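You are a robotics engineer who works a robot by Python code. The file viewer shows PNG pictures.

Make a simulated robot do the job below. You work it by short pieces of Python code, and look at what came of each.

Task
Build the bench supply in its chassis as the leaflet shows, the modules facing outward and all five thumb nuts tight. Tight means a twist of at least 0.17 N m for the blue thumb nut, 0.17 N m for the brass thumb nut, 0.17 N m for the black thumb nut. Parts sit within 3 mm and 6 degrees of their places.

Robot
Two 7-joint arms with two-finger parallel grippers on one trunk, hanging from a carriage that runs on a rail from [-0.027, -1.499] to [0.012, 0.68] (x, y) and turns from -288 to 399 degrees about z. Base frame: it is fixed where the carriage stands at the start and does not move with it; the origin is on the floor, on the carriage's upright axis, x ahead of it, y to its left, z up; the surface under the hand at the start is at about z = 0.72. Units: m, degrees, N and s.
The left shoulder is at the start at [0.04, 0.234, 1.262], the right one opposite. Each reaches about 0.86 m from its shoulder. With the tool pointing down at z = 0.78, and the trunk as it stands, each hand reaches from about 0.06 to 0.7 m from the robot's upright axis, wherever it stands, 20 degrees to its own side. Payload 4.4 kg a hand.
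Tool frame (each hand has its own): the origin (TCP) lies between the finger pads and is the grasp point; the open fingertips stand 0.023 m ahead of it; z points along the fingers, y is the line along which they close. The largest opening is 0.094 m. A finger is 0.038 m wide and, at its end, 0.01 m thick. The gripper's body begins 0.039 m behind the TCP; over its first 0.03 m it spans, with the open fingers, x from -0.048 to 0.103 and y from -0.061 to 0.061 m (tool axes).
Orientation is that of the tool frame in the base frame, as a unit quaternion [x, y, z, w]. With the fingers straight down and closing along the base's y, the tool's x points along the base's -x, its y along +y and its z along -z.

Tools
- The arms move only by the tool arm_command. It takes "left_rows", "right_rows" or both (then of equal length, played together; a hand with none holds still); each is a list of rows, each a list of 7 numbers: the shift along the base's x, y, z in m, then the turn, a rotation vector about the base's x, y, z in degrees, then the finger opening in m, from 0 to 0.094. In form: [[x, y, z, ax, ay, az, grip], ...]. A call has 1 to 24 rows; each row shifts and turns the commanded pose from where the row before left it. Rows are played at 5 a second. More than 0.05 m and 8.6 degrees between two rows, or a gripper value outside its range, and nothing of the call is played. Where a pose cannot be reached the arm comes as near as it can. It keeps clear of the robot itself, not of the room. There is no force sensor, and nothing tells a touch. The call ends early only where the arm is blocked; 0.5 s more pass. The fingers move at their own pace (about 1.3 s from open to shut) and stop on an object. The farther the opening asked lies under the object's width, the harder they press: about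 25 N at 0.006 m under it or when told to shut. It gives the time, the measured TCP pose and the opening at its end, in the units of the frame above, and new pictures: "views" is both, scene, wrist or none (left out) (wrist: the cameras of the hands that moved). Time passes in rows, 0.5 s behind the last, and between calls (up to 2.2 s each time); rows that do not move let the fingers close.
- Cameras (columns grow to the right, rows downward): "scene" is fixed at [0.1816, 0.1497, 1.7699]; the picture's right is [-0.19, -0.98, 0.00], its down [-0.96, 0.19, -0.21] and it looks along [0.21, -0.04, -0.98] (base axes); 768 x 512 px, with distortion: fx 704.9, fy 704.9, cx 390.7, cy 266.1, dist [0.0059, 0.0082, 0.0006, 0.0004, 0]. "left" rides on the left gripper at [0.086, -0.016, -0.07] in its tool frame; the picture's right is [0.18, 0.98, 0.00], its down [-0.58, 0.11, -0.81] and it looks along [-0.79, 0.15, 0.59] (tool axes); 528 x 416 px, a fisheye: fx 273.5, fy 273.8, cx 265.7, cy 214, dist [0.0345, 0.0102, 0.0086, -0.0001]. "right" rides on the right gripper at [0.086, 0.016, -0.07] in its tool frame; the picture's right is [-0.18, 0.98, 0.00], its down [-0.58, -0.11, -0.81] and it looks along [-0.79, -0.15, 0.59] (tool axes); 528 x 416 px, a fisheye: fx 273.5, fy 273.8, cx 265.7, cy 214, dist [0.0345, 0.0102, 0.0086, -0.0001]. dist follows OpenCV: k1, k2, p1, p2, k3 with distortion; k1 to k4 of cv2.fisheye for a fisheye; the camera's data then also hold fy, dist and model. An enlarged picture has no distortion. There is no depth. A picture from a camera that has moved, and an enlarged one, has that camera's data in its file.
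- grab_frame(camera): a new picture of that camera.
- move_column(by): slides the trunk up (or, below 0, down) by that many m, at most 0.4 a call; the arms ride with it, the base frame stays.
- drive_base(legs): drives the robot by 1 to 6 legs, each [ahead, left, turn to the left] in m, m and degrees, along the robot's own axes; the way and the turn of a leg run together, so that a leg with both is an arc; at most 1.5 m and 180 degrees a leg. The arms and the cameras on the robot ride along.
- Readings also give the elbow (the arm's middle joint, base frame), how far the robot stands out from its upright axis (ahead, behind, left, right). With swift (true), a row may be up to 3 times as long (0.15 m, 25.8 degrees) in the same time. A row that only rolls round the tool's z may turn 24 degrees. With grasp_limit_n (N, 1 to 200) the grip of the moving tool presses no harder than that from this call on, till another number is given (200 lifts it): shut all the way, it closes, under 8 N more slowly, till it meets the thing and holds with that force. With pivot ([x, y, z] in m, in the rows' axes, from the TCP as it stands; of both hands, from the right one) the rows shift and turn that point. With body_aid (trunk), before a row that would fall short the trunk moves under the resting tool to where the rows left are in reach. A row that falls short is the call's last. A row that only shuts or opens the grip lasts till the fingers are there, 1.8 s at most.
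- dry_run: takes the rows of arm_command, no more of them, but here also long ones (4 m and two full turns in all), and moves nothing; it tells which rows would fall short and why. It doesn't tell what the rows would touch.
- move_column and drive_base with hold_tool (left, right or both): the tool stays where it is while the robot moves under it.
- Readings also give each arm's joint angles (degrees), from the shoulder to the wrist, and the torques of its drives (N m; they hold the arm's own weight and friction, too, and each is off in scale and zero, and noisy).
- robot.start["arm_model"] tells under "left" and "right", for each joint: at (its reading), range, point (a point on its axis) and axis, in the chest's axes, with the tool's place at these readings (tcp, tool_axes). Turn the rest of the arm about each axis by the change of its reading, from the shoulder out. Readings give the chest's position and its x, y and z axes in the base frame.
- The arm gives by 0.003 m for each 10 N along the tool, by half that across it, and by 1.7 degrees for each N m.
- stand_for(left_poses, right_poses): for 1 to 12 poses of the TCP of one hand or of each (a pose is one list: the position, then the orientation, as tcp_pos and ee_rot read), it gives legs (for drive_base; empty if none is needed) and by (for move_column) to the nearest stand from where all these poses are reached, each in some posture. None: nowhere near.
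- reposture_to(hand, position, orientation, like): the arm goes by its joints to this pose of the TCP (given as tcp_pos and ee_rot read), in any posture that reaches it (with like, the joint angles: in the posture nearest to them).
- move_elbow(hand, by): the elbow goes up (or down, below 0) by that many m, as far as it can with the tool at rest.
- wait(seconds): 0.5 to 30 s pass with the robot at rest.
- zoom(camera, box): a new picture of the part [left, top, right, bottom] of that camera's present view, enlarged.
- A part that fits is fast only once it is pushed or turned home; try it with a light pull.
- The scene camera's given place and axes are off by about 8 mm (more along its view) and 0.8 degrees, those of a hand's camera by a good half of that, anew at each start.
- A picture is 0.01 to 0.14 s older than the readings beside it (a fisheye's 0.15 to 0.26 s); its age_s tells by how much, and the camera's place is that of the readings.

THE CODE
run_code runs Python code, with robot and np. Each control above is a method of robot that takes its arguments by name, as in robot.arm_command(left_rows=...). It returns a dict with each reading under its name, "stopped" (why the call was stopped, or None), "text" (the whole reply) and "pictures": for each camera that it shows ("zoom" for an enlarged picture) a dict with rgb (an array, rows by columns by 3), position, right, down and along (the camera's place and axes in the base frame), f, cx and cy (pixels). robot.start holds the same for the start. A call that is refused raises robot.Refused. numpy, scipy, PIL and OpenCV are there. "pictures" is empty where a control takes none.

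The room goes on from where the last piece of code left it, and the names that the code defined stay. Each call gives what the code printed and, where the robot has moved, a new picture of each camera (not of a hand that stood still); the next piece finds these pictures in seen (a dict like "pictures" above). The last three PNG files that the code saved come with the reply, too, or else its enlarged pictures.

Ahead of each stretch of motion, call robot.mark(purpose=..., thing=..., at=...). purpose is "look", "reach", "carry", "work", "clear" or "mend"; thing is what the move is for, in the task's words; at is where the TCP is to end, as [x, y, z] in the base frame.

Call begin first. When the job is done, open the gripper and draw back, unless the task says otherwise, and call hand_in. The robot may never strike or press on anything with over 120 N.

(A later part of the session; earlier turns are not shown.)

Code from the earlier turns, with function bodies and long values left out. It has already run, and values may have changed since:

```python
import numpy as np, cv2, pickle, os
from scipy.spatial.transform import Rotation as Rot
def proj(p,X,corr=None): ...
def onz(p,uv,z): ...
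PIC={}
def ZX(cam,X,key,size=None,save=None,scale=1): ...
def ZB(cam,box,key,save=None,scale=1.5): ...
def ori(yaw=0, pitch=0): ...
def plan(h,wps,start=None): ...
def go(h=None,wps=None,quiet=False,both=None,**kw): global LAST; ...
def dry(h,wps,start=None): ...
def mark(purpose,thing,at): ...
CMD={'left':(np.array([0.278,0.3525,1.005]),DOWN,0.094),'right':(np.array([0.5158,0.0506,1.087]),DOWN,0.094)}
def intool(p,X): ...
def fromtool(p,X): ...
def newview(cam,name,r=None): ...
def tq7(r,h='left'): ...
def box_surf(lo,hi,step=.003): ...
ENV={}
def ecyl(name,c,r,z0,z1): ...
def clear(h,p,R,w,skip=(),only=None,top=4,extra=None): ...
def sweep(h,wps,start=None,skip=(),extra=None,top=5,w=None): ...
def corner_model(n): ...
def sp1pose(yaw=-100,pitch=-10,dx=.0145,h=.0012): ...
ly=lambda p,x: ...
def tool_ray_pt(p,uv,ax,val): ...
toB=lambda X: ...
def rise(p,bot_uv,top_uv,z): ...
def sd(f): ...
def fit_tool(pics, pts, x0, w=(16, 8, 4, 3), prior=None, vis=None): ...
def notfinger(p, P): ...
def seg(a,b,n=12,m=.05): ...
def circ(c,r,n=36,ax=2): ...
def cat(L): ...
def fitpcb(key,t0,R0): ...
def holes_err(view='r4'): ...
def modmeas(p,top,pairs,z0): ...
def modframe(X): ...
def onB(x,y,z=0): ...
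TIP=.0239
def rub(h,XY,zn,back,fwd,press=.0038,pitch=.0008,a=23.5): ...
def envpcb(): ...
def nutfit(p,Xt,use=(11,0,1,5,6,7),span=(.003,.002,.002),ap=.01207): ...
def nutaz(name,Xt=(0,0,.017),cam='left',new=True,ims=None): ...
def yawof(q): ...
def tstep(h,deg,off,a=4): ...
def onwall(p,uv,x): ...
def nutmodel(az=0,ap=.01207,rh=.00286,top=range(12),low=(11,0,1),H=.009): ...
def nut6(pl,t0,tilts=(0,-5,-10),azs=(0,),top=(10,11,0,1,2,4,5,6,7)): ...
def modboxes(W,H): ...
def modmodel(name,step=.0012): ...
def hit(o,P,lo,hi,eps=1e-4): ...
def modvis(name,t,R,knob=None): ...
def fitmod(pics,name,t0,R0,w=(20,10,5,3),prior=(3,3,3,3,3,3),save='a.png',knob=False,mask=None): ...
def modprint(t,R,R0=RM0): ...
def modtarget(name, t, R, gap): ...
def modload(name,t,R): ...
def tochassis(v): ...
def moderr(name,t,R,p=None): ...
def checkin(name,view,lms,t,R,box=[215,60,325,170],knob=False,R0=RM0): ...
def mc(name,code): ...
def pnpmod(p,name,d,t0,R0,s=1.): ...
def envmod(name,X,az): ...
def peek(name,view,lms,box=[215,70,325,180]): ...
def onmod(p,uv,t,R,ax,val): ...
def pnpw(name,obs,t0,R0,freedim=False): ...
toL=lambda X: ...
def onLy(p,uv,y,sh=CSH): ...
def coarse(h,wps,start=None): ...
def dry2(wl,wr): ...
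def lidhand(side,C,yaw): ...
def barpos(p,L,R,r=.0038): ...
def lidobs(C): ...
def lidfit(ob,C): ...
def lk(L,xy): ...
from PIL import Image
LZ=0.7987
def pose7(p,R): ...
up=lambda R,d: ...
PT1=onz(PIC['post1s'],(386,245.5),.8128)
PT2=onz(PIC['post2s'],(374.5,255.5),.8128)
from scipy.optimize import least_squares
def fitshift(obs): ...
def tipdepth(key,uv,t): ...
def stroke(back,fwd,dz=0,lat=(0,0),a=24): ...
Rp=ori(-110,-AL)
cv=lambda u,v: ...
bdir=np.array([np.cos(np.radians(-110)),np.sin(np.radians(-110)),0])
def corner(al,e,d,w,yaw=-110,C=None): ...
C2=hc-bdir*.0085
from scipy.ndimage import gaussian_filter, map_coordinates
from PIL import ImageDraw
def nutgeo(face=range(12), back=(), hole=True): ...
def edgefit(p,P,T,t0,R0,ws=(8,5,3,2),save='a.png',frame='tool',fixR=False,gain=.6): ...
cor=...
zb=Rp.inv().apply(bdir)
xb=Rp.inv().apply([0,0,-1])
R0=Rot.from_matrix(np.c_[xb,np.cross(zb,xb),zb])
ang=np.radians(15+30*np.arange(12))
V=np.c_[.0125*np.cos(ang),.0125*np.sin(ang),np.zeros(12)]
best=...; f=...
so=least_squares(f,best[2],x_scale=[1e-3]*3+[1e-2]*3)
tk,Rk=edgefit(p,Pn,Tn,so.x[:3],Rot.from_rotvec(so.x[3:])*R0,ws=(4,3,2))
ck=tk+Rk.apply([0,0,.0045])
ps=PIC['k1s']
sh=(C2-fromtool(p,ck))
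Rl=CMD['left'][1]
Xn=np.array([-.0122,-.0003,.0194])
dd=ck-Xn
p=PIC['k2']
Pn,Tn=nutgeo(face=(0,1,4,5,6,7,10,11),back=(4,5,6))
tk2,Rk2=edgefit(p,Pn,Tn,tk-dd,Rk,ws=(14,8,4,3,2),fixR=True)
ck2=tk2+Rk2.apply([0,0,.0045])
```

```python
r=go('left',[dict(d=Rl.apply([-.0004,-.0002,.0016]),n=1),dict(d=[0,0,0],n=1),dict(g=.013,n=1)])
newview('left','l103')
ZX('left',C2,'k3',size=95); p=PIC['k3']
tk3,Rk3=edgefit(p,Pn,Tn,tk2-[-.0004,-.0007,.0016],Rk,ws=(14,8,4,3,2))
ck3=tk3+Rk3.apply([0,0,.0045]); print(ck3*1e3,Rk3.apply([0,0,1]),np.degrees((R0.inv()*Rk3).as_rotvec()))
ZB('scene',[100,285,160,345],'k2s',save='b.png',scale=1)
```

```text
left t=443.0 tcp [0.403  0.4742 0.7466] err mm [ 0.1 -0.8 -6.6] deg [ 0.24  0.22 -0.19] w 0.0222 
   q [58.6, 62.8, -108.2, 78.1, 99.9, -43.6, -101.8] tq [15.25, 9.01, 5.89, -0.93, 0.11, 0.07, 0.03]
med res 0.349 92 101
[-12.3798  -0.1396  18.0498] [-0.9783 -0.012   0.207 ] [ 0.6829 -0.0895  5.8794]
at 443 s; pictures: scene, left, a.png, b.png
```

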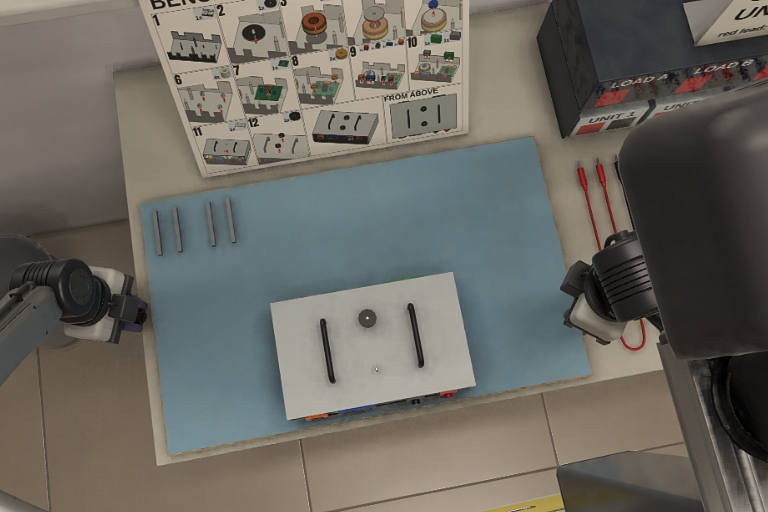

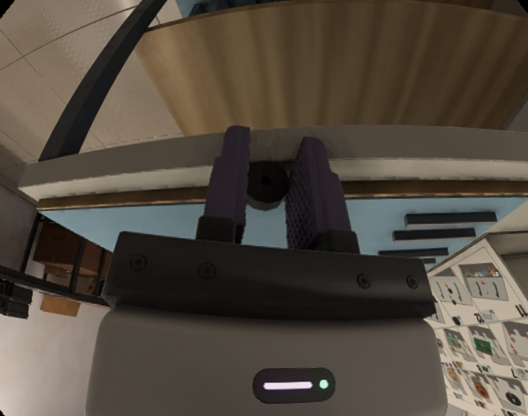

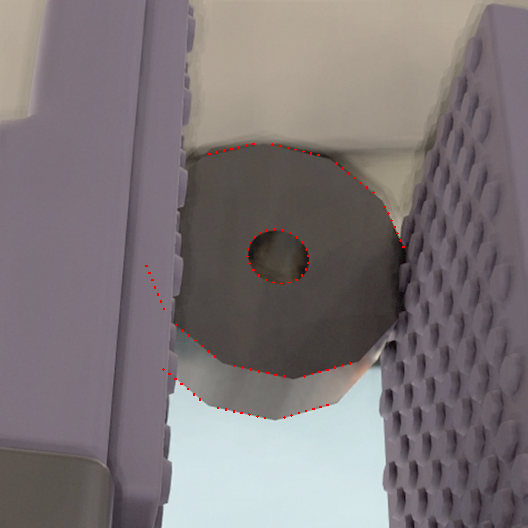

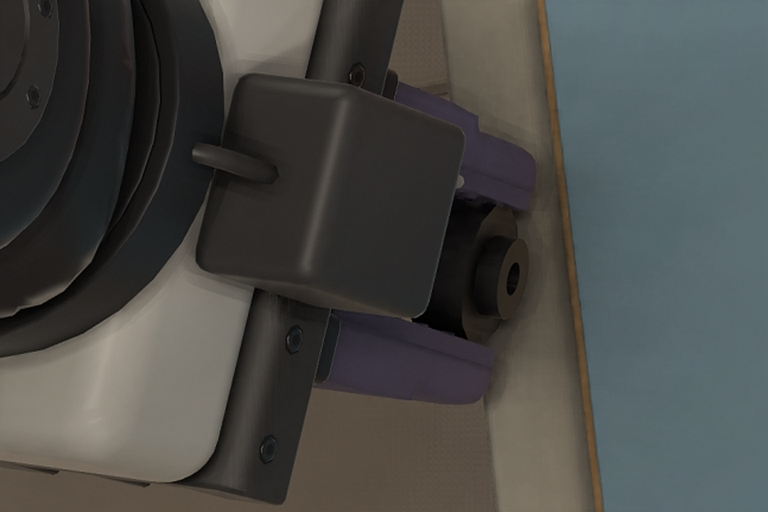

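```python
ENV.pop('bk2',None)
CK=np.array([-.0126,0,.0186]); AXK=np.array([-.978,0,.208])
OFF=np.array([.0003,-.0006,-.006])
nl=CK+Rot.from_euler('y',-78,degrees=True).apply(box_surf([-.0125,-.012,-.0045],[.0125,.012,.0085]))
def place(az,h,be=78):
    R=ori(-180+az,be); return np.r_[PT2[:2],LZ+h]-R.apply(CK),R   # h: nut centre over lid
for az in (-25,-15,-5,0,10):
    for h in (.0155,.012):
        P_,R_=place(az,h); print(az,h,clear('left',P_,R_,.0225,top=3,skip=('post2','post2b')))
for az in (-15,0):
  for hh in (.030,.040):
    P_,R_=place(az,hh); Pi,_=place(az,.015)
    w=[dict(p=CMD['left'][0]+up(Rl,.05)),dict(p=np.array([.36,.37,.875]),R=ori(-135,12)),dict(p=np.array([.29,.24,.885]),R=ori(-170,48)),dict(p=P_+[0,0,.025],R=R_),dict(p=P_),dict(p=Pi)]
    print(az,hh); dry('left',w)
```

```text
-25 0.0155 [(8.0, 'body', 'm_blue'), (8.1, 'finger', 'lid'), (11.4, 'body', 'lid')]
-25 0.012 [(4.6, 'finger', 'lid'), (7.3, 'body', 'm_blue'), (9.9, 'body', 'lid')]
-15 0.0155 [(8.1, 'finger', 'lid'), (13.4, 'body', 'lid'), (14.5, 'body', 'm_blue')]
-15 0.012 [(4.6, 'finger', 'lid'), (10.0, 'body', 'lid'), (11.9, 'body', 'm_blue')]
-5 0.0155 [(8.1, 'finger', 'lid'), (16.6, 'finger', 'm_blue'), (16.9, 'body', 'm_blue')]
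-5 0.012 [(4.6, 'finger', 'lid'), (13.1, 'finger', 'm_blue'), (13.8, 'body', 'm_blue')]
0 0.0155 [(8.1, 'finger', 'lid'), (16.4, 'finger', 'm_blue'), (17.6, 'finger', 'm_black')]
0 0.012 [(4.6, 'finger', 'lid'), (13.0, 'finger', 'm_blue'), (14.3, 'finger', 'm_black')]
10 0.0155 [(8.1, 'finger', 'lid'), (14.0, 'body', 'lid'), (15.4, 'body', 'm_black')]
10 0.012 [(4.6, 'finger', 'lid'), (10.7, 'body', 'lid'), (11.9, 'body', 'm_black')]
-15 0.03
every row is in reach
-15 0.04
every row is in reach
0 0.03
every row is in reach
0 0.04
every row is in reach
at 443 s; pictures: scene
```

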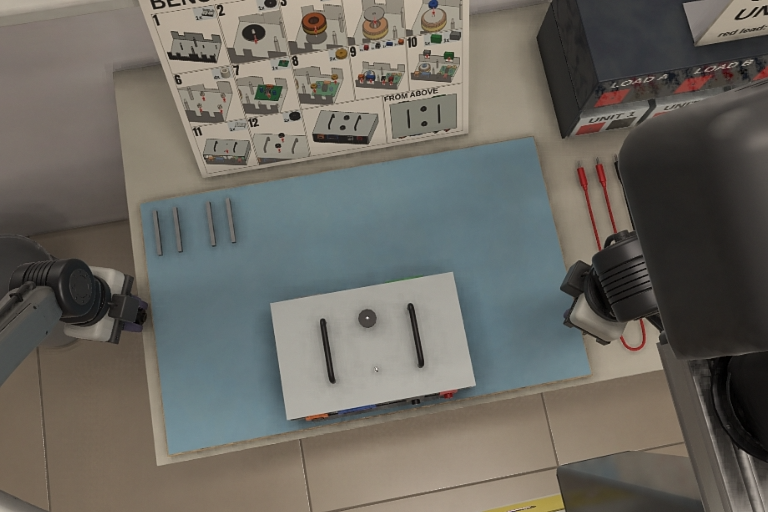

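```python
AZ=-5
def at(X,R): return dict(p=np.array(X)-R.apply(CK)-OFF,R=R)
Ph,Rq=place(AZ,.031)
w=[dict(d=up(Rl,.012)+[0,0,.018],n=2),
   dict(**at([.385,.43,.815],ori(-120,2)),n=3),
   dict(**at([.335,.335,.862],ori(-145,32)),n=5),
   dict(**at([.275,.225,.868],ori(-172,62)),n=5),
   dict(**at([.250,.150,.858],Rq),n=3),
   dict(p=Ph-OFF,n=3),dict(d=[0,0,0],n=1)]
rows=np.array(plan('left',w)[0]); print(len(rows),np.linalg.norm(rows[:,3:6],axis=1).max(),np.linalg.norm(rows[:,:3],axis=1).max())
w0=[dict(x) for x in w]
for x in w0:
    if 'p' in x: x['p']=x['p']+OFF
sweep('left',w0[1:],start=(CMD['left'][0]+OFF+w[0]['d'],Rl,.013),extra=nl,w=.0225)
print(robot.dry_run(left_rows=rows.tolist())['text'])
```

```text
22 8.03046027034015 0.026528960590571814
[(10.2, 'load', 'post2', 18), (14.3, 'finger', 'post2', 18), (21.2, 'load', 'hL', 14), (22.5, 'load', 'lid', 18), (22.6, 'finger', 'hL', 14)] rows 20
every row is in reach
at 443 s; pictures: scene
```

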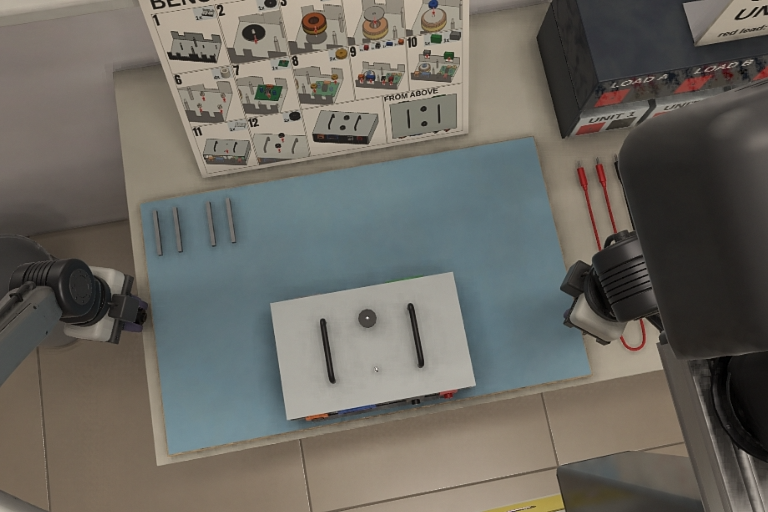

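```python
mark('carry','black thumb nut',list(place(AZ,.015)[0]))
r=go('left',w)
newview('left','l104')
ZX('left',fromtool(PIC['k3'],CK) if False else np.r_[PT2[:2],LZ+.028],'k4',size=110,save='a.png')
ZX('scene',np.r_[PT2[:2],LZ+.028],'k4s',size=40,save='b.png')
```

```text
left t=447.7 tcp [0.2329 0.1374 0.8461] err mm [ 0.3 -0.1 -5.8] deg [ 0.38 -0.07  0.15] w 0.0226 
   q [24.8, 39.6, -113.4, 122.6, -66.8, -98.3, -76.0] tq [6.47, 5.09, 2.22, 6.32, -0.87, -0.32, -0.04]
at 448 s; pictures: scene, left, a.png, b.png
```

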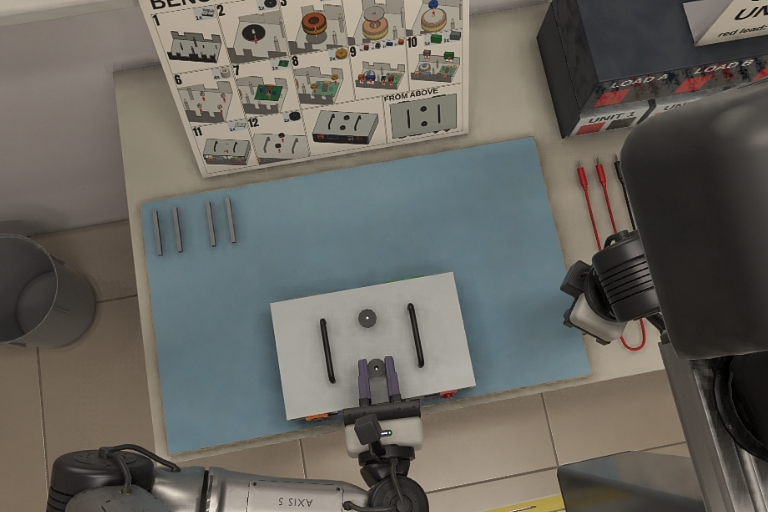

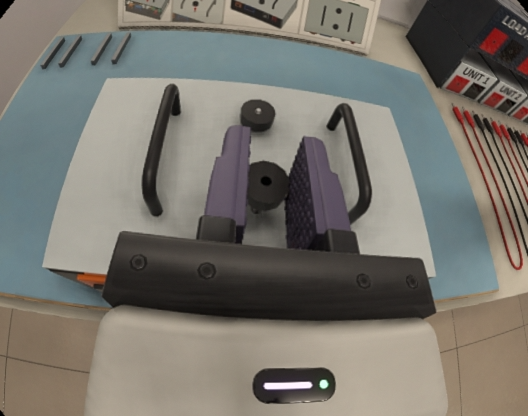

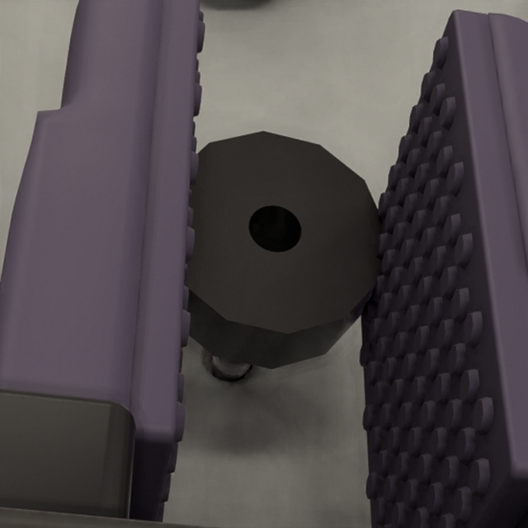

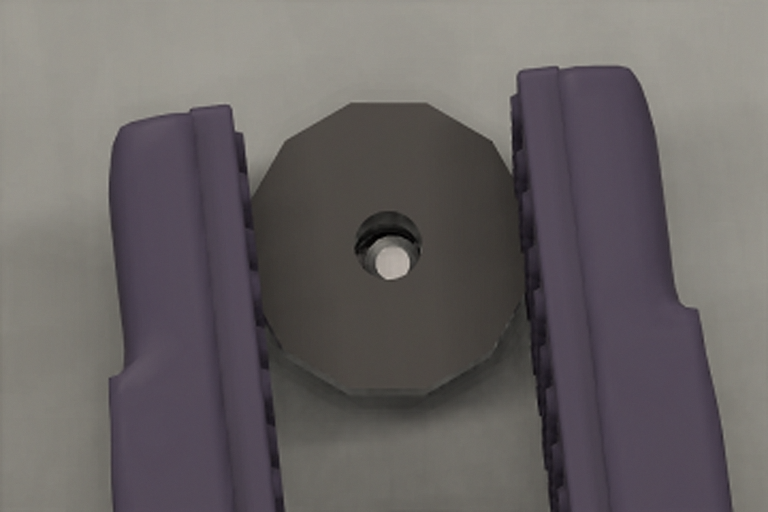

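```python
p=PIC['k4']
Pn,Tn=nutgeo(face=(0,1,4,5,6,10,11),back=(5,6))
tk4,Rk4=edgefit(p,Pn,Tn,tk3,Rk3,ws=(10,6,4,3,2),save='a.png')
o=fromtool(p,[0,0,0]); Rt=Rot.from_matrix(np.array([fromtool(p,e)-o for e in np.eye(3)]).T)
print('face in tool',tk4*1e3,'base',fromtool(p,tk4),'axis',Rt.apply(Rk4.apply([0,0,1])))
ps=PIC['k4s']
ztop=fromtool(p,tk4)[2]
Pf,Tf=nutgeo(face=(0,1,2,3,4,5,6,7,8,9,10,11))
hc2=onz(ps,(388,244),ztop); pt=onz(ps,(392.5,262.5),.8128); print(hc2,pt,PT2,(pt-hc2)*1e3)
ZX('right',np.r_[PT2[:2],LZ+.02],'k4r',size=45,save='b.png')
# lid-relative check of hand camera: rear nut + front post base
ZX('left',np.r_[PT1[:2],LZ+.013],'k4n',size=55,save='c.png')
print(proj(PIC['k4n'],PT1),proj(p,np.r_[PT2[:2],LZ]))
```

```text
med res 0.078 82 87
face in tool [-8.5552  0.1138 17.5595] base [0.2491 0.1356 0.8341] axis [ 0.0012  0.0081 -1.    ]
[0.2485 0.1356 0.8341] [0.2485 0.1353 0.8128] [0.2484 0.1355 0.8128] [ -0.0687  -0.3179 -21.3311]
[[264.4843 267.842 ]] [[228.0615 368.7563]]
at 448 s; pictures: a.png, b.png, c.png
```

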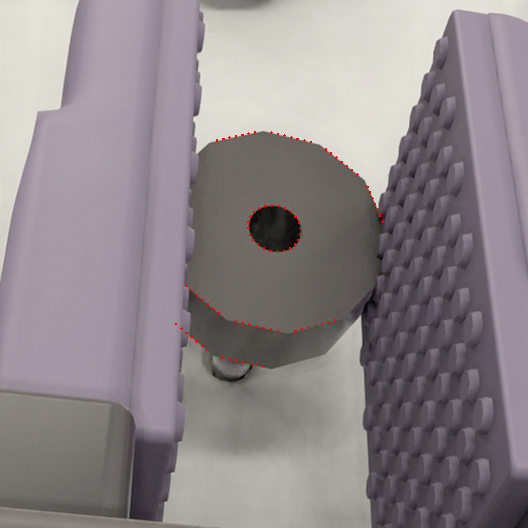

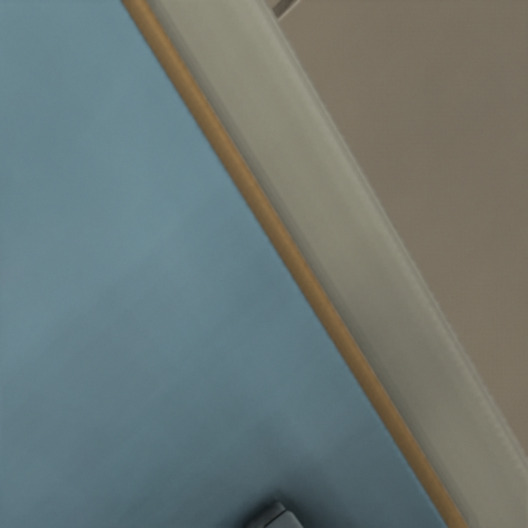

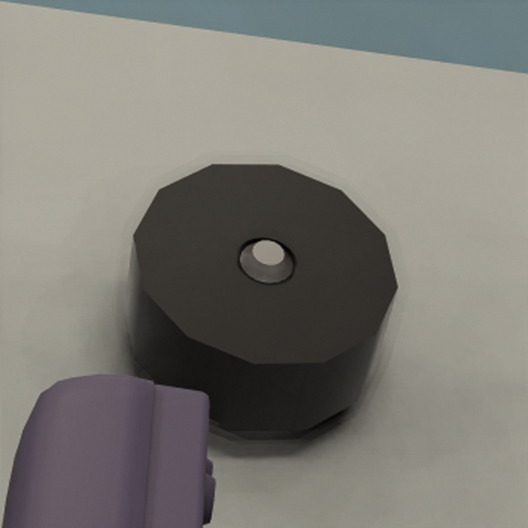

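```python
r=go('left',[dict(d=[0,-.0003,-.006],n=1),dict(d=[0,0,0],n=1)])
ZX('scene',np.r_[PT2[:2],LZ+.028],'k4s',size=40,save='b.png')
newview('left','l105')
ZX('left',np.r_[PT2[:2],LZ+.022],'k4',size=110,save='a.png')
```

```text
left t=448.3 tcp [0.2333 0.1382 0.8398] err mm [ 0.7  1.  -6.1] deg [ 0.27 -0.23 -0.08] w 0.0226 
   q [24.5, 39.6, -113.4, 121.5, -66.9, -97.9, -75.0] tq [6.44, 5.47, 2.48, 5.91, -0.82, -0.15, 0.0]
at 448 s; pictures: scene, left, b.png, a.png
```

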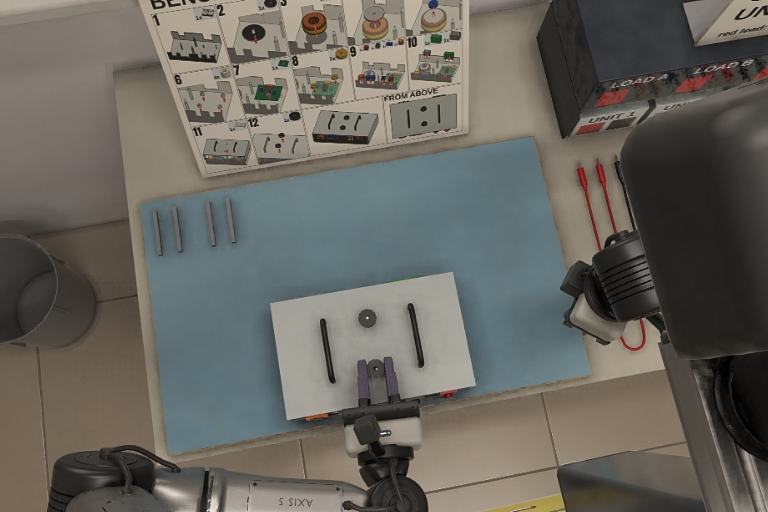

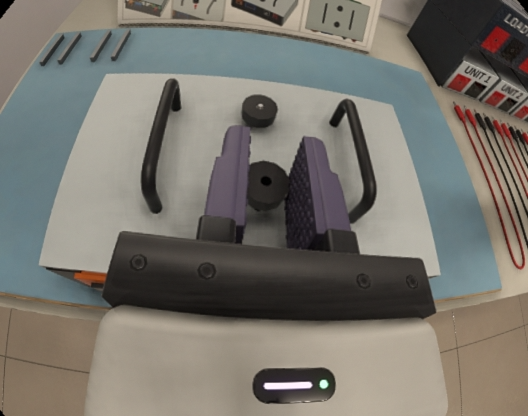

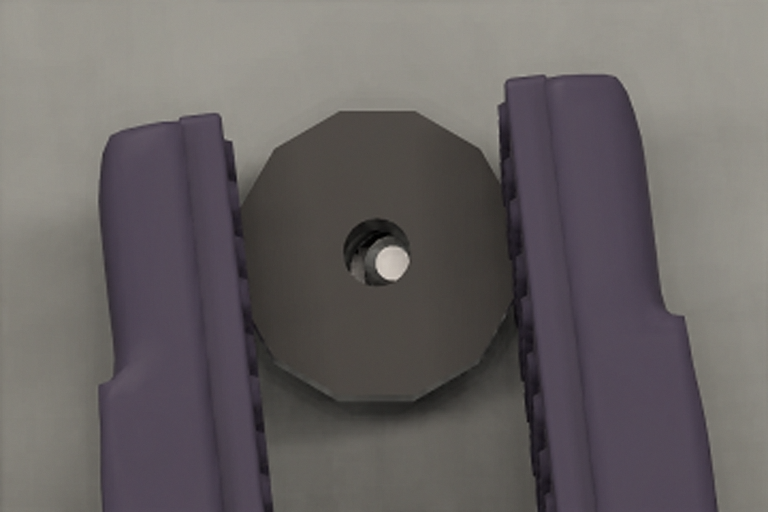

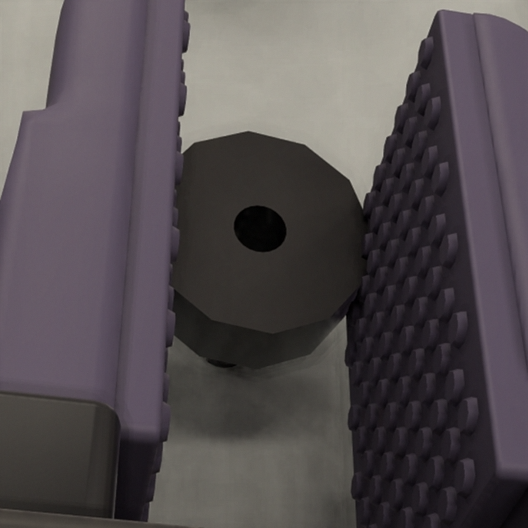

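```python
ps=PIC['k4s']; ztop=fromtool(PIC['k4'],tk4)[2]
hc2=onz(ps,(377,252),ztop); pt=onz(ps,(392.5,262.5),.8128); e=pt-hc2; print(e*1e3,ztop-LZ)
r=go('left',[dict(d=[e[0],e[1],-.001],n=1),dict(d=[0,0,-.004],n=2),dict(d=[0,0,-.006],n=2),dict(d=[0,0,0],n=1)])
ZX('scene',np.r_[PT2[:2],LZ+.028],'k4s',size=40,save='b.png')
newview('left','l106')
ZX('left',np.r_[PT2[:2],LZ+.014],'k5',size=110); p=PIC['k5']
tk5,Rk5=edgefit(p,Pn,Tn,tk4,Rk4,ws=(10,6,4,3,2),save='a.png')
print(tk5*1e3,fromtool(p,tk5),np.degrees((Rk4.inv()*Rk5).as_rotvec()))
```

```text
[ -0.0564  -1.3001 -15.0347] 0.029134733987323025
left t=449.9 tcp [0.2331 0.136  0.8293] err mm [ 0.6  0.1 -5.6] deg [ 0.47 -0.16  0.23] w 0.0226 
   q [23.9, 38.7, -113.1, 119.2, -66.8, -97.5, -73.9] tq [6.7, 4.28, 2.31, 6.75, -1.0, 0.27, 0.02]
med res 0.201 83 87
[-8.5628  0.0605 17.6117] [0.2495 0.1344 0.817 ] [ 0.1274 -0.0637 -0.1067]
at 450 s; pictures: scene, left, b.png, a.png
```

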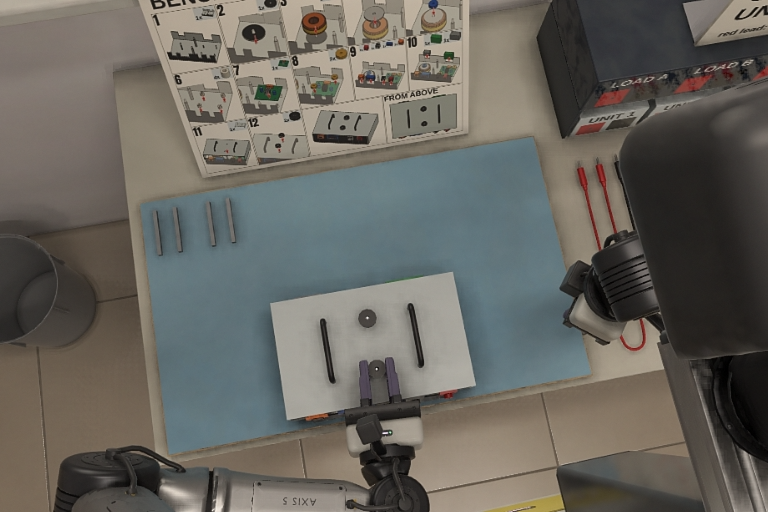

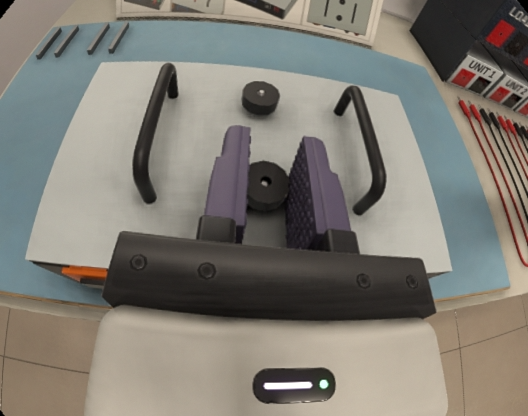

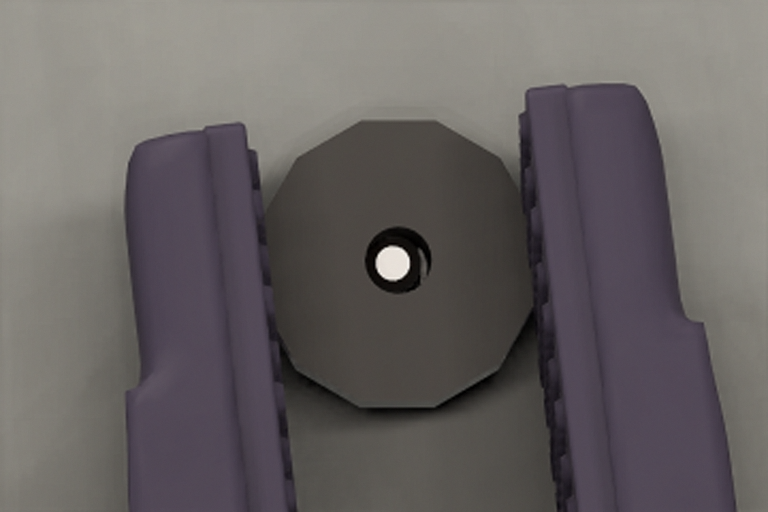

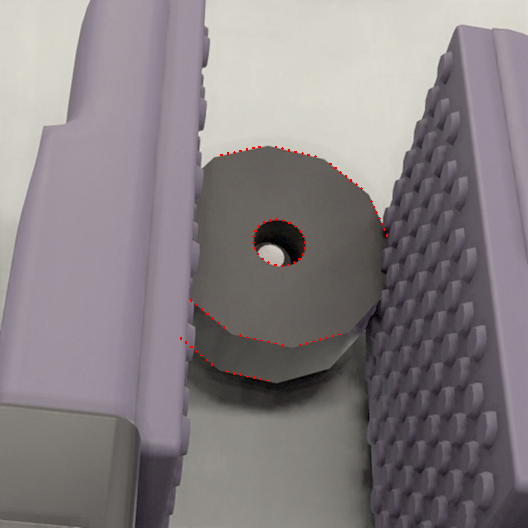

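```python
ecyl('nutF',PT2[:2],.0125,LZ+.003,LZ+.0165)
XY2=PT2[:2]-[.0007,0]
NC=np.r_[PT2[:2],LZ+.0125]
def sw(be,X): 
    R=ori(-180+AZ,be); return dict(p=NC-R.apply(X)-OFF,R=R)
w=[dict(g=.032,n=1),dict(**sw(62,[-.017,0,.023]),n=2),dict(**sw(31,[-.011,0,.031]),n=4),dict(p=np.r_[XY2,.8525],R=ori(-180+AZ),n=4),dict(spin=315,a=24),dict(d=[0,0,0],n=1)]
rows=np.array(plan('left',w)[0]); print(len(rows),np.linalg.norm(rows[:11,3:6],axis=1).max())
w0=[dict(x) for x in w]
for x in w0:
    if 'p' in x: x['p']=x['p']+OFF
sweep('left',w0,start=(CMD['left'][0]+OFF,CMD['left'][1],.013),w=.032)
sweep('left',w0,start=(CMD['left'][0]+OFF,CMD['left'][1],.013),w=.032,skip=('nutF','post2'))
dry('left',w+[dict(d=[0,0,-.013]),dict(spin=-360),dict(spin=-40)])
```

```text
26 8.00000000000001
[(1.9, 'finger', 'nutF', 0), (6.6, 'finger', 'lid', 0), (11.2, 'finger', 'post2', 0), (11.7, 'finger', 'post2b', 0), (14.8, 'finger', 'm_black', 0)] rows 26
[(6.6, 'finger', 'lid', 0), (11.7, 'finger', 'post2b', 0), (14.8, 'finger', 'm_black', 0), (15.1, 'finger', 'm_blue', 0), (15.6, 'body', 'm_blue', 0)] rows 26
every row is in reach
at 450 s; pictures: scene
```

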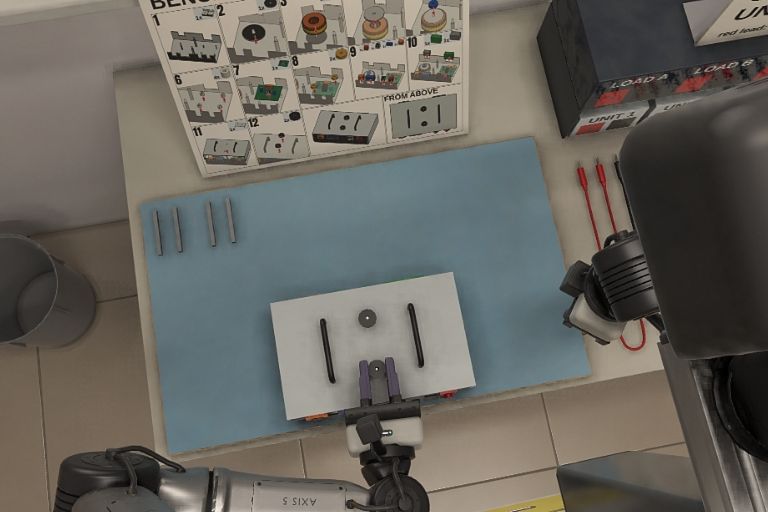

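```python
w[0]=dict(g=.034,n=1)
mark('reach','black thumb nut',list(np.r_[PT2[:2],LZ+.034]))
r=go('left',w)
newview('left','l107')
Xn2=np.r_[PT2[:2],LZ+.0162]
ZX('left',Xn2,'n5',size=85); p=PIC['n5']
t,Rn=nut6(p,intool(p,Xn2),tilts=(0,),azs=(-7.5,7.5))
print(r["left joints allow a turn about the tool's z of"])
```

```text
left t=456.2 tcp [0.2482 0.1355 0.8451] err mm [ 0.5 -0.  -7.4] deg [ 0.21 -0.1  -0.31] w 0.0345 
   q [-11.0, 14.6, -30.5, 132.3, 7.3, -115.2, 165.8] tq [4.15, 0.52, 1.48, 6.22, -0.04, 0.06, 0.08]
nut [ 0.0829  0.0324 30.2945] [-0.0546  0.117  -8.6473] 0.07322838122095858
[360.0, -30.0]
at 456 s; pictures: scene, left, a.png
```

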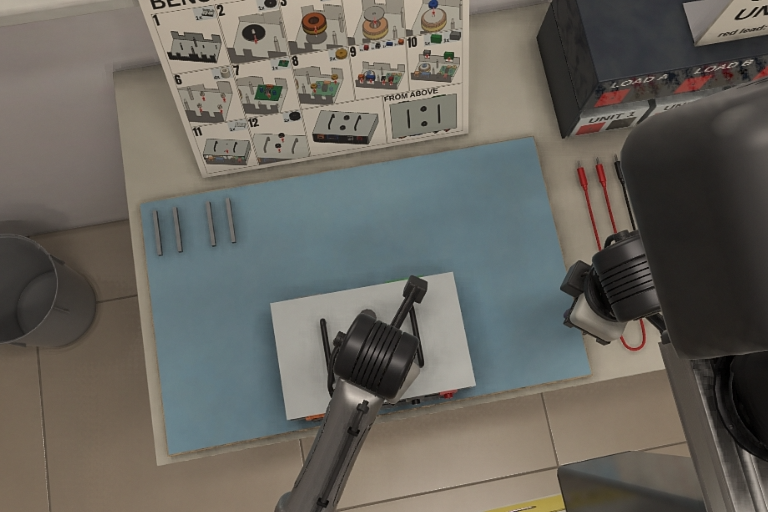

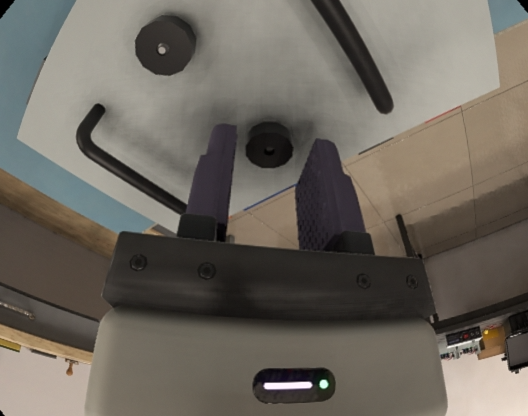

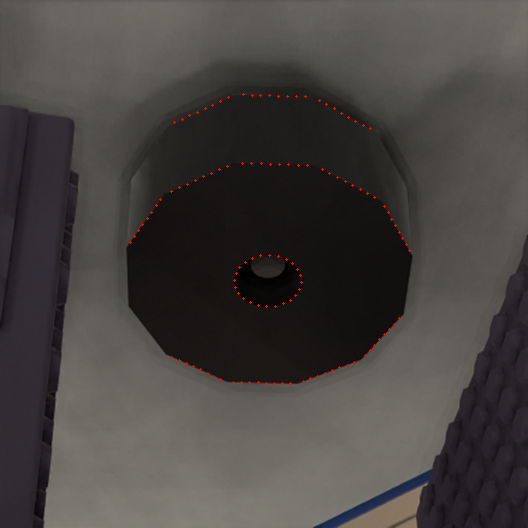

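```python
print(tipdepth('n5',(268,266),t))
mark('work','black thumb nut',list(np.r_[PT2[:2],LZ+.030]))
r=go('left',[dict(d=[0,0,-.0135],n=2),dict(g=.016,n=1),dict(spin=-30,d=[0,0,-.0008],a=15),dict(spin=-330,d=[0,0,-.0007],a=24),dict(d=[0,0,0],n=1)])
TURN=360
newview('left','l108')
ZX('left',Xn2,'n4',size=100); p=PIC['n4']
t,Rn=nut6(p,np.array([0,0,.0166]),tilts=(0,),azs=(-7.5,))
```

```text
(np.float64(1.9266015065151354), array([-0.5,  0. ]))
left t=461.3 tcp [0.2477 0.135  0.8324] err mm [ 0.  -0.5 -5.1] deg [ 0.26  0.01 -0.31] w 0.0221 
   q [63.1, 36.5, -118.9, 130.3, 42.6, -74.4, -123.5] tq [14.23, 3.17, 5.34, 3.69, 0.16, 0.1, 0.1]
nut [ 0.0656  0.0439 17.2141] [-0.0396  0.2413 -8.34  ] 0.09191833218524188
at 461 s; pictures: scene, left, a.png
```

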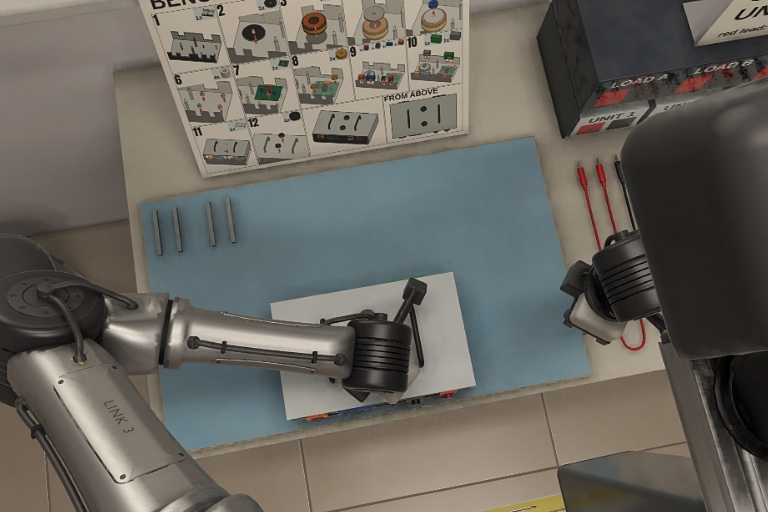

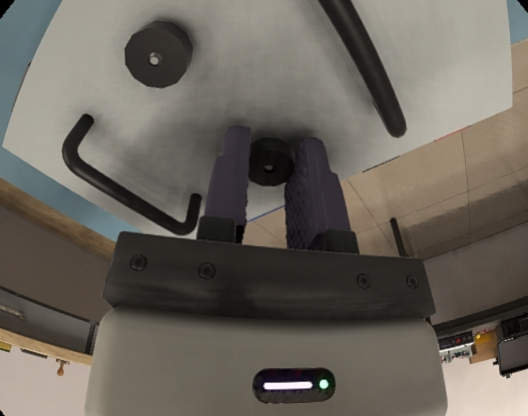

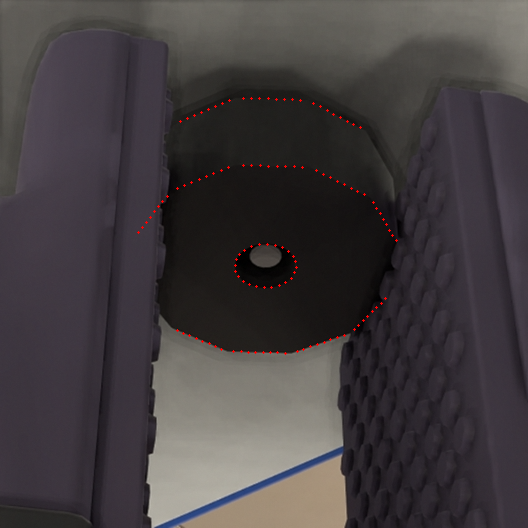

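```python
td=tipdepth('n4',(265,256),t); print(td)
assert td[0]<1.6
r=go('left',[dict(spin=-45,d=[0,0,-.0001],a=23)]+stroke(360,360,dz=.0002)[:-1]); TURN+=405
if tq7(r)>-.15:
    r=go('left',stroke(360,360,dz=.0002)); TURN+=360
newview('left','l109')
ZX('left',Xn2,'n4',size=100); p=PIC['n4']
t,Rn=nut6(p,np.array([0,0,.0166]),tilts=(0,),azs=(-7.5,)); print(TURN)
```

```text
(np.float64(1.3052622452972598), array([ 0.1, -0. ]))
left t=470.2 tcp [0.2487 0.1345 0.8301] err mm [ 1.  -1.  -6.7] deg [-0.08 -0.08 -0.43] w 0.0221 
   q [72.8, 30.8, -130.7, 130.1, 43.0, -66.4, -160.0] tq [16.35, 1.7, 4.9, 3.45, 0.03, 0.03, 0.02]
left t=478.9 tcp [0.2485 0.1352 0.8299] err mm [ 0.8 -0.3 -6.3] deg [-0.08  0.08 -0.59] w 0.0221 
   q [73.1, 30.4, -131.2, 130.0, 43.1, -65.9, -159.7] tq [15.24, 1.87, 3.73, 2.87, 0.02, 0.02, -0.03]
nut [-0.9219  0.0457 16.191 ] [ 0.0955 -0.1139 -7.8462] 0.0707490883900289
1125
at 479 s; pictures: scene, left, a.png
```

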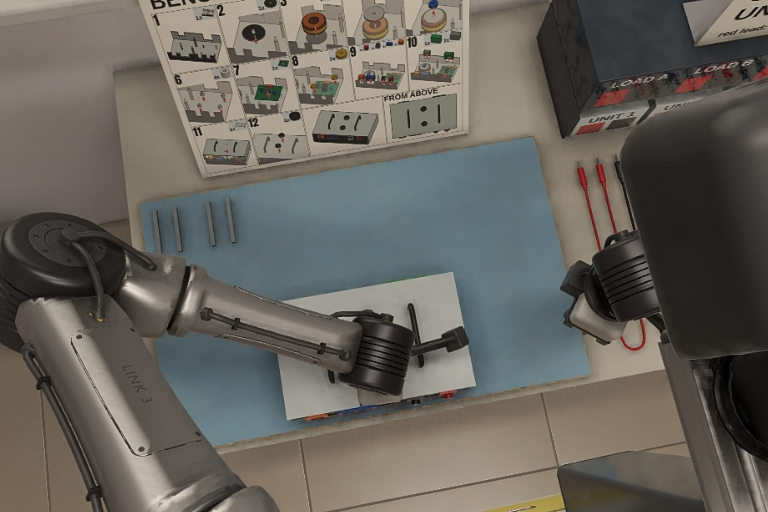

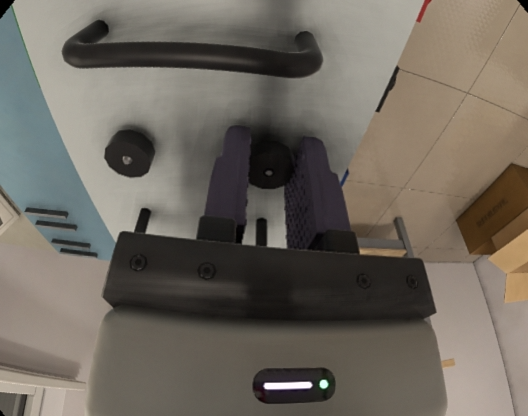

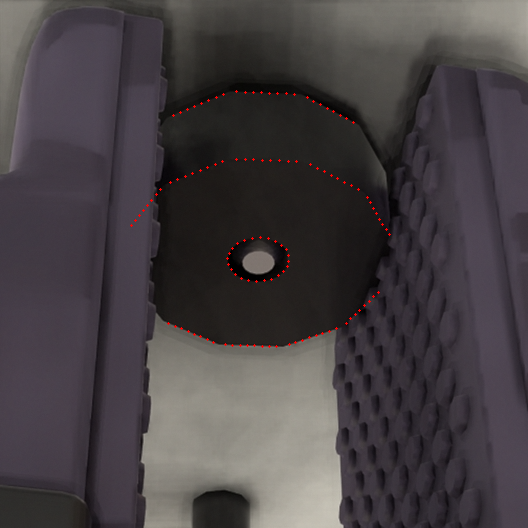

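```python
td=tipdepth('n4',(258.5,262.5),t); print(td)
r=go('left',[dict(g=.032,n=1),dict(spin=360,d=[0,.0002,.0002],a=24),dict(g=.012,n=1),dict(spin=-264,d=[0,0,-.0006],a=24),dict(spin=-36,a=12),dict(d=[0,0,0],n=1)]); TURN+=300
newview('left','l110')
ZX('left',Xn2,'n4',size=100); p=PIC['n4']
t,Rn=nut6(p,np.array([0,0,.0164]),tilts=(0,),azs=(-7.5,)); print(TURN)
```

```text
(np.float64(-0.3877061629394447), array([-0.6,  0. ]))
left t=487.2 tcp [0.2489 0.1355 0.8276] err mm [ 1.2 -0.2 -8.2] deg [ 0.18  0.18 -0.38] w 0.0221 
   q [60.1, 37.5, -116.0, 129.8, 42.1, -75.6, -110.9] tq [13.77, 2.83, 3.94, 4.17, 0.36, -0.04, -0.01]
nut [-0.4914  0.0577 15.7339] [ 0.0085  0.1866 -7.3746] 0.09037918342145784
1425
at 487 s; pictures: scene, left, a.png
```

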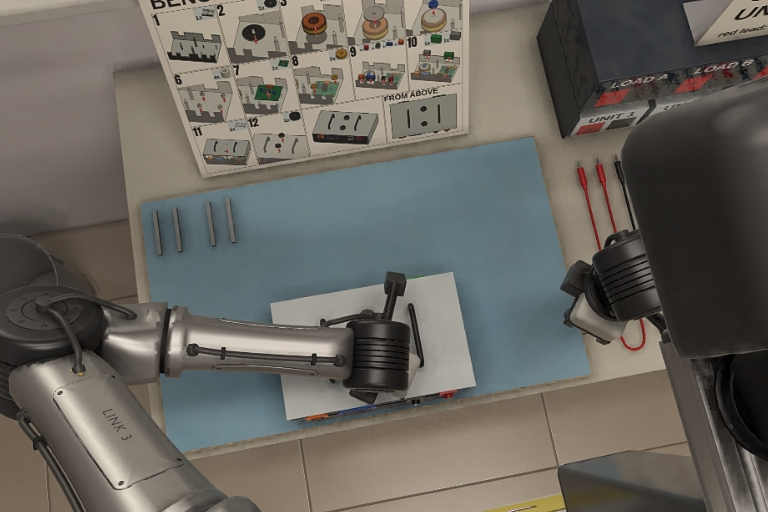

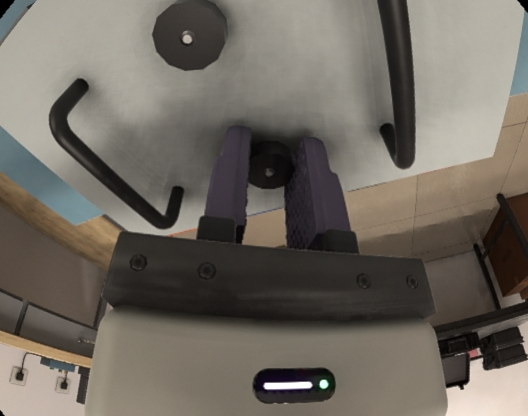

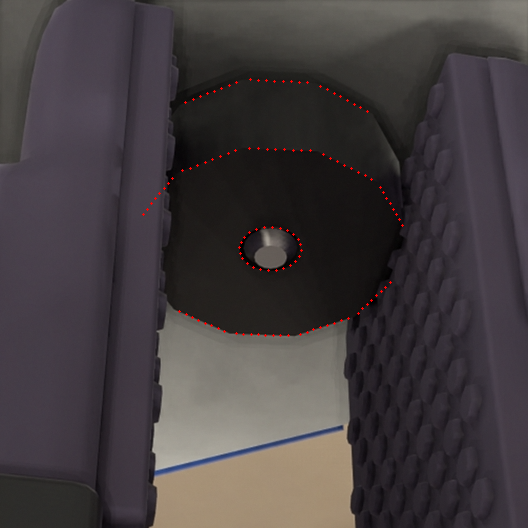

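```python
off=[t[0],0,.016]
r=tstep('left',32,off,a=8); TURN+=32
for i in range(4):
    q=tq7(r)
    if (q<-.33 and TURN>=1468) or r['left_width']>.0234: break
    st=12 if q>-.25 else 8
    r=tstep('left',st,off,a=6); TURN+=st
print(TURN)
newview('left','l111')
ZX('left',Xn2,'n4',size=100); p=PIC['n4']
t,Rn=nut6(p,np.array([0,0,.016]),tilts=(0,),azs=(-7.5,))
```

```text
32 tq7 -0.22 w 0.0221 q7 -136.8 [0.16 0.03 0.  ]
12 tq7 -0.32 w 0.0221 q7 -146.2 [ 0.18 -0.15  0.12]
8 tq7 -0.24 w 0.0221 q7 -152.2 [ 0.   -0.16  0.73]
12 tq7 -0.46 w 0.0226 q7 -161.4 [-0.19 -0.31  0.56]
1489
nut [-0.2249 -0.0058 15.7758] [-0.2082 -0.0684 -9.562 ] 0.0634455987301023
at 490 s; pictures: scene, left, a.png
```

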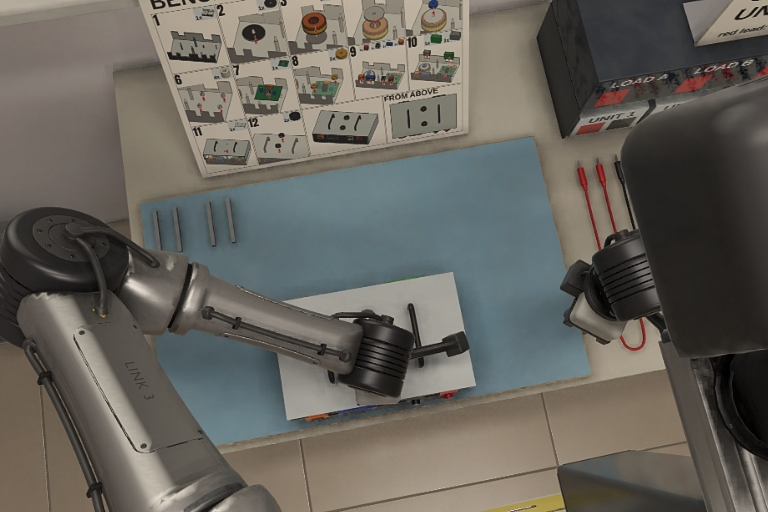

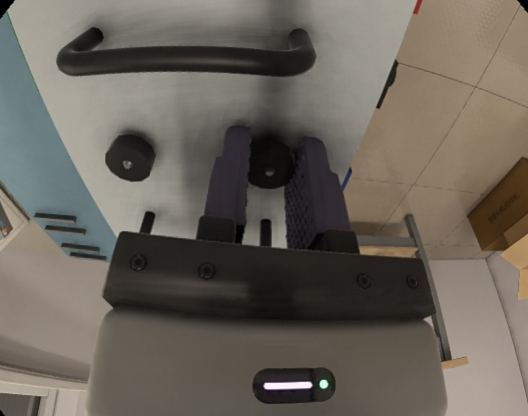

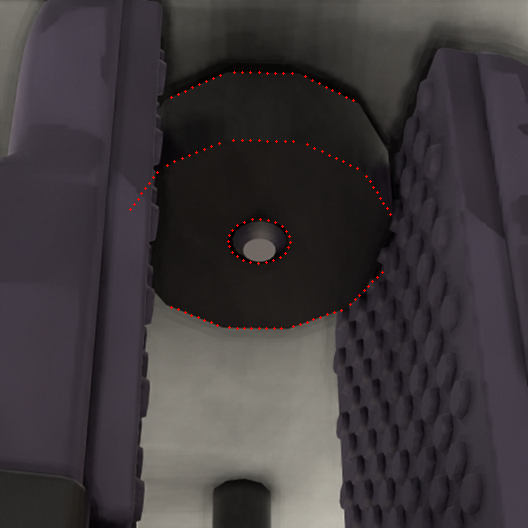

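```python
p0=CMD['left'][0]
w=[dict(g=.036,n=1),dict(d=[0,0,.05],n=2),dict(p=np.array([.26,.24,.925]),R=ori(-245),g=.06,n=4),dict(p=np.array([.27,.37,.94]),R=ori(-205),n=5)]
sweep('left',w,w=.036)
print(robot.dry_run(left_rows=np.array(plan('left',w)[0]).tolist())['text'])
mark('clear','black thumb nut',[.27,.37,.935])
r=go('left',w)
z=robot.zoom(camera='scene',box=[255,255,495,435]); Image.fromarray(z['pictures']['zoom']['rgb']).save('/tmp/fin1.png')
z=robot.zoom(camera='right',box=[330,60,500,260]); Image.fromarray(z['pictures']['zoom']['rgb']).save('/tmp/fin2.png')
```

```text
[(4.3, 'finger', 'nutF', 0), (13.1, 'finger', 'lid', 0), (14.3, 'finger', 'post2', 0), (15.1, 'finger', 'm_blue', 0), (18.2, 'finger', 'post2b', 0)] rows 12
every row is in reach
left t=493.8 tcp [0.2697 0.3693 0.9325] err mm [-0.3 -0.7 -7.5] deg [ 0.14  0.09 -0.07] w 0.0596 
   q [85.3, 84.8, -123.1, 137.5, 59.9, -66.1, -145.6] tq [8.15, 1.81, 6.28, 2.39, -0.05, 0.09, -0.01]
at 494 s; pictures: scene, left, fin1.png, fin2.png
```

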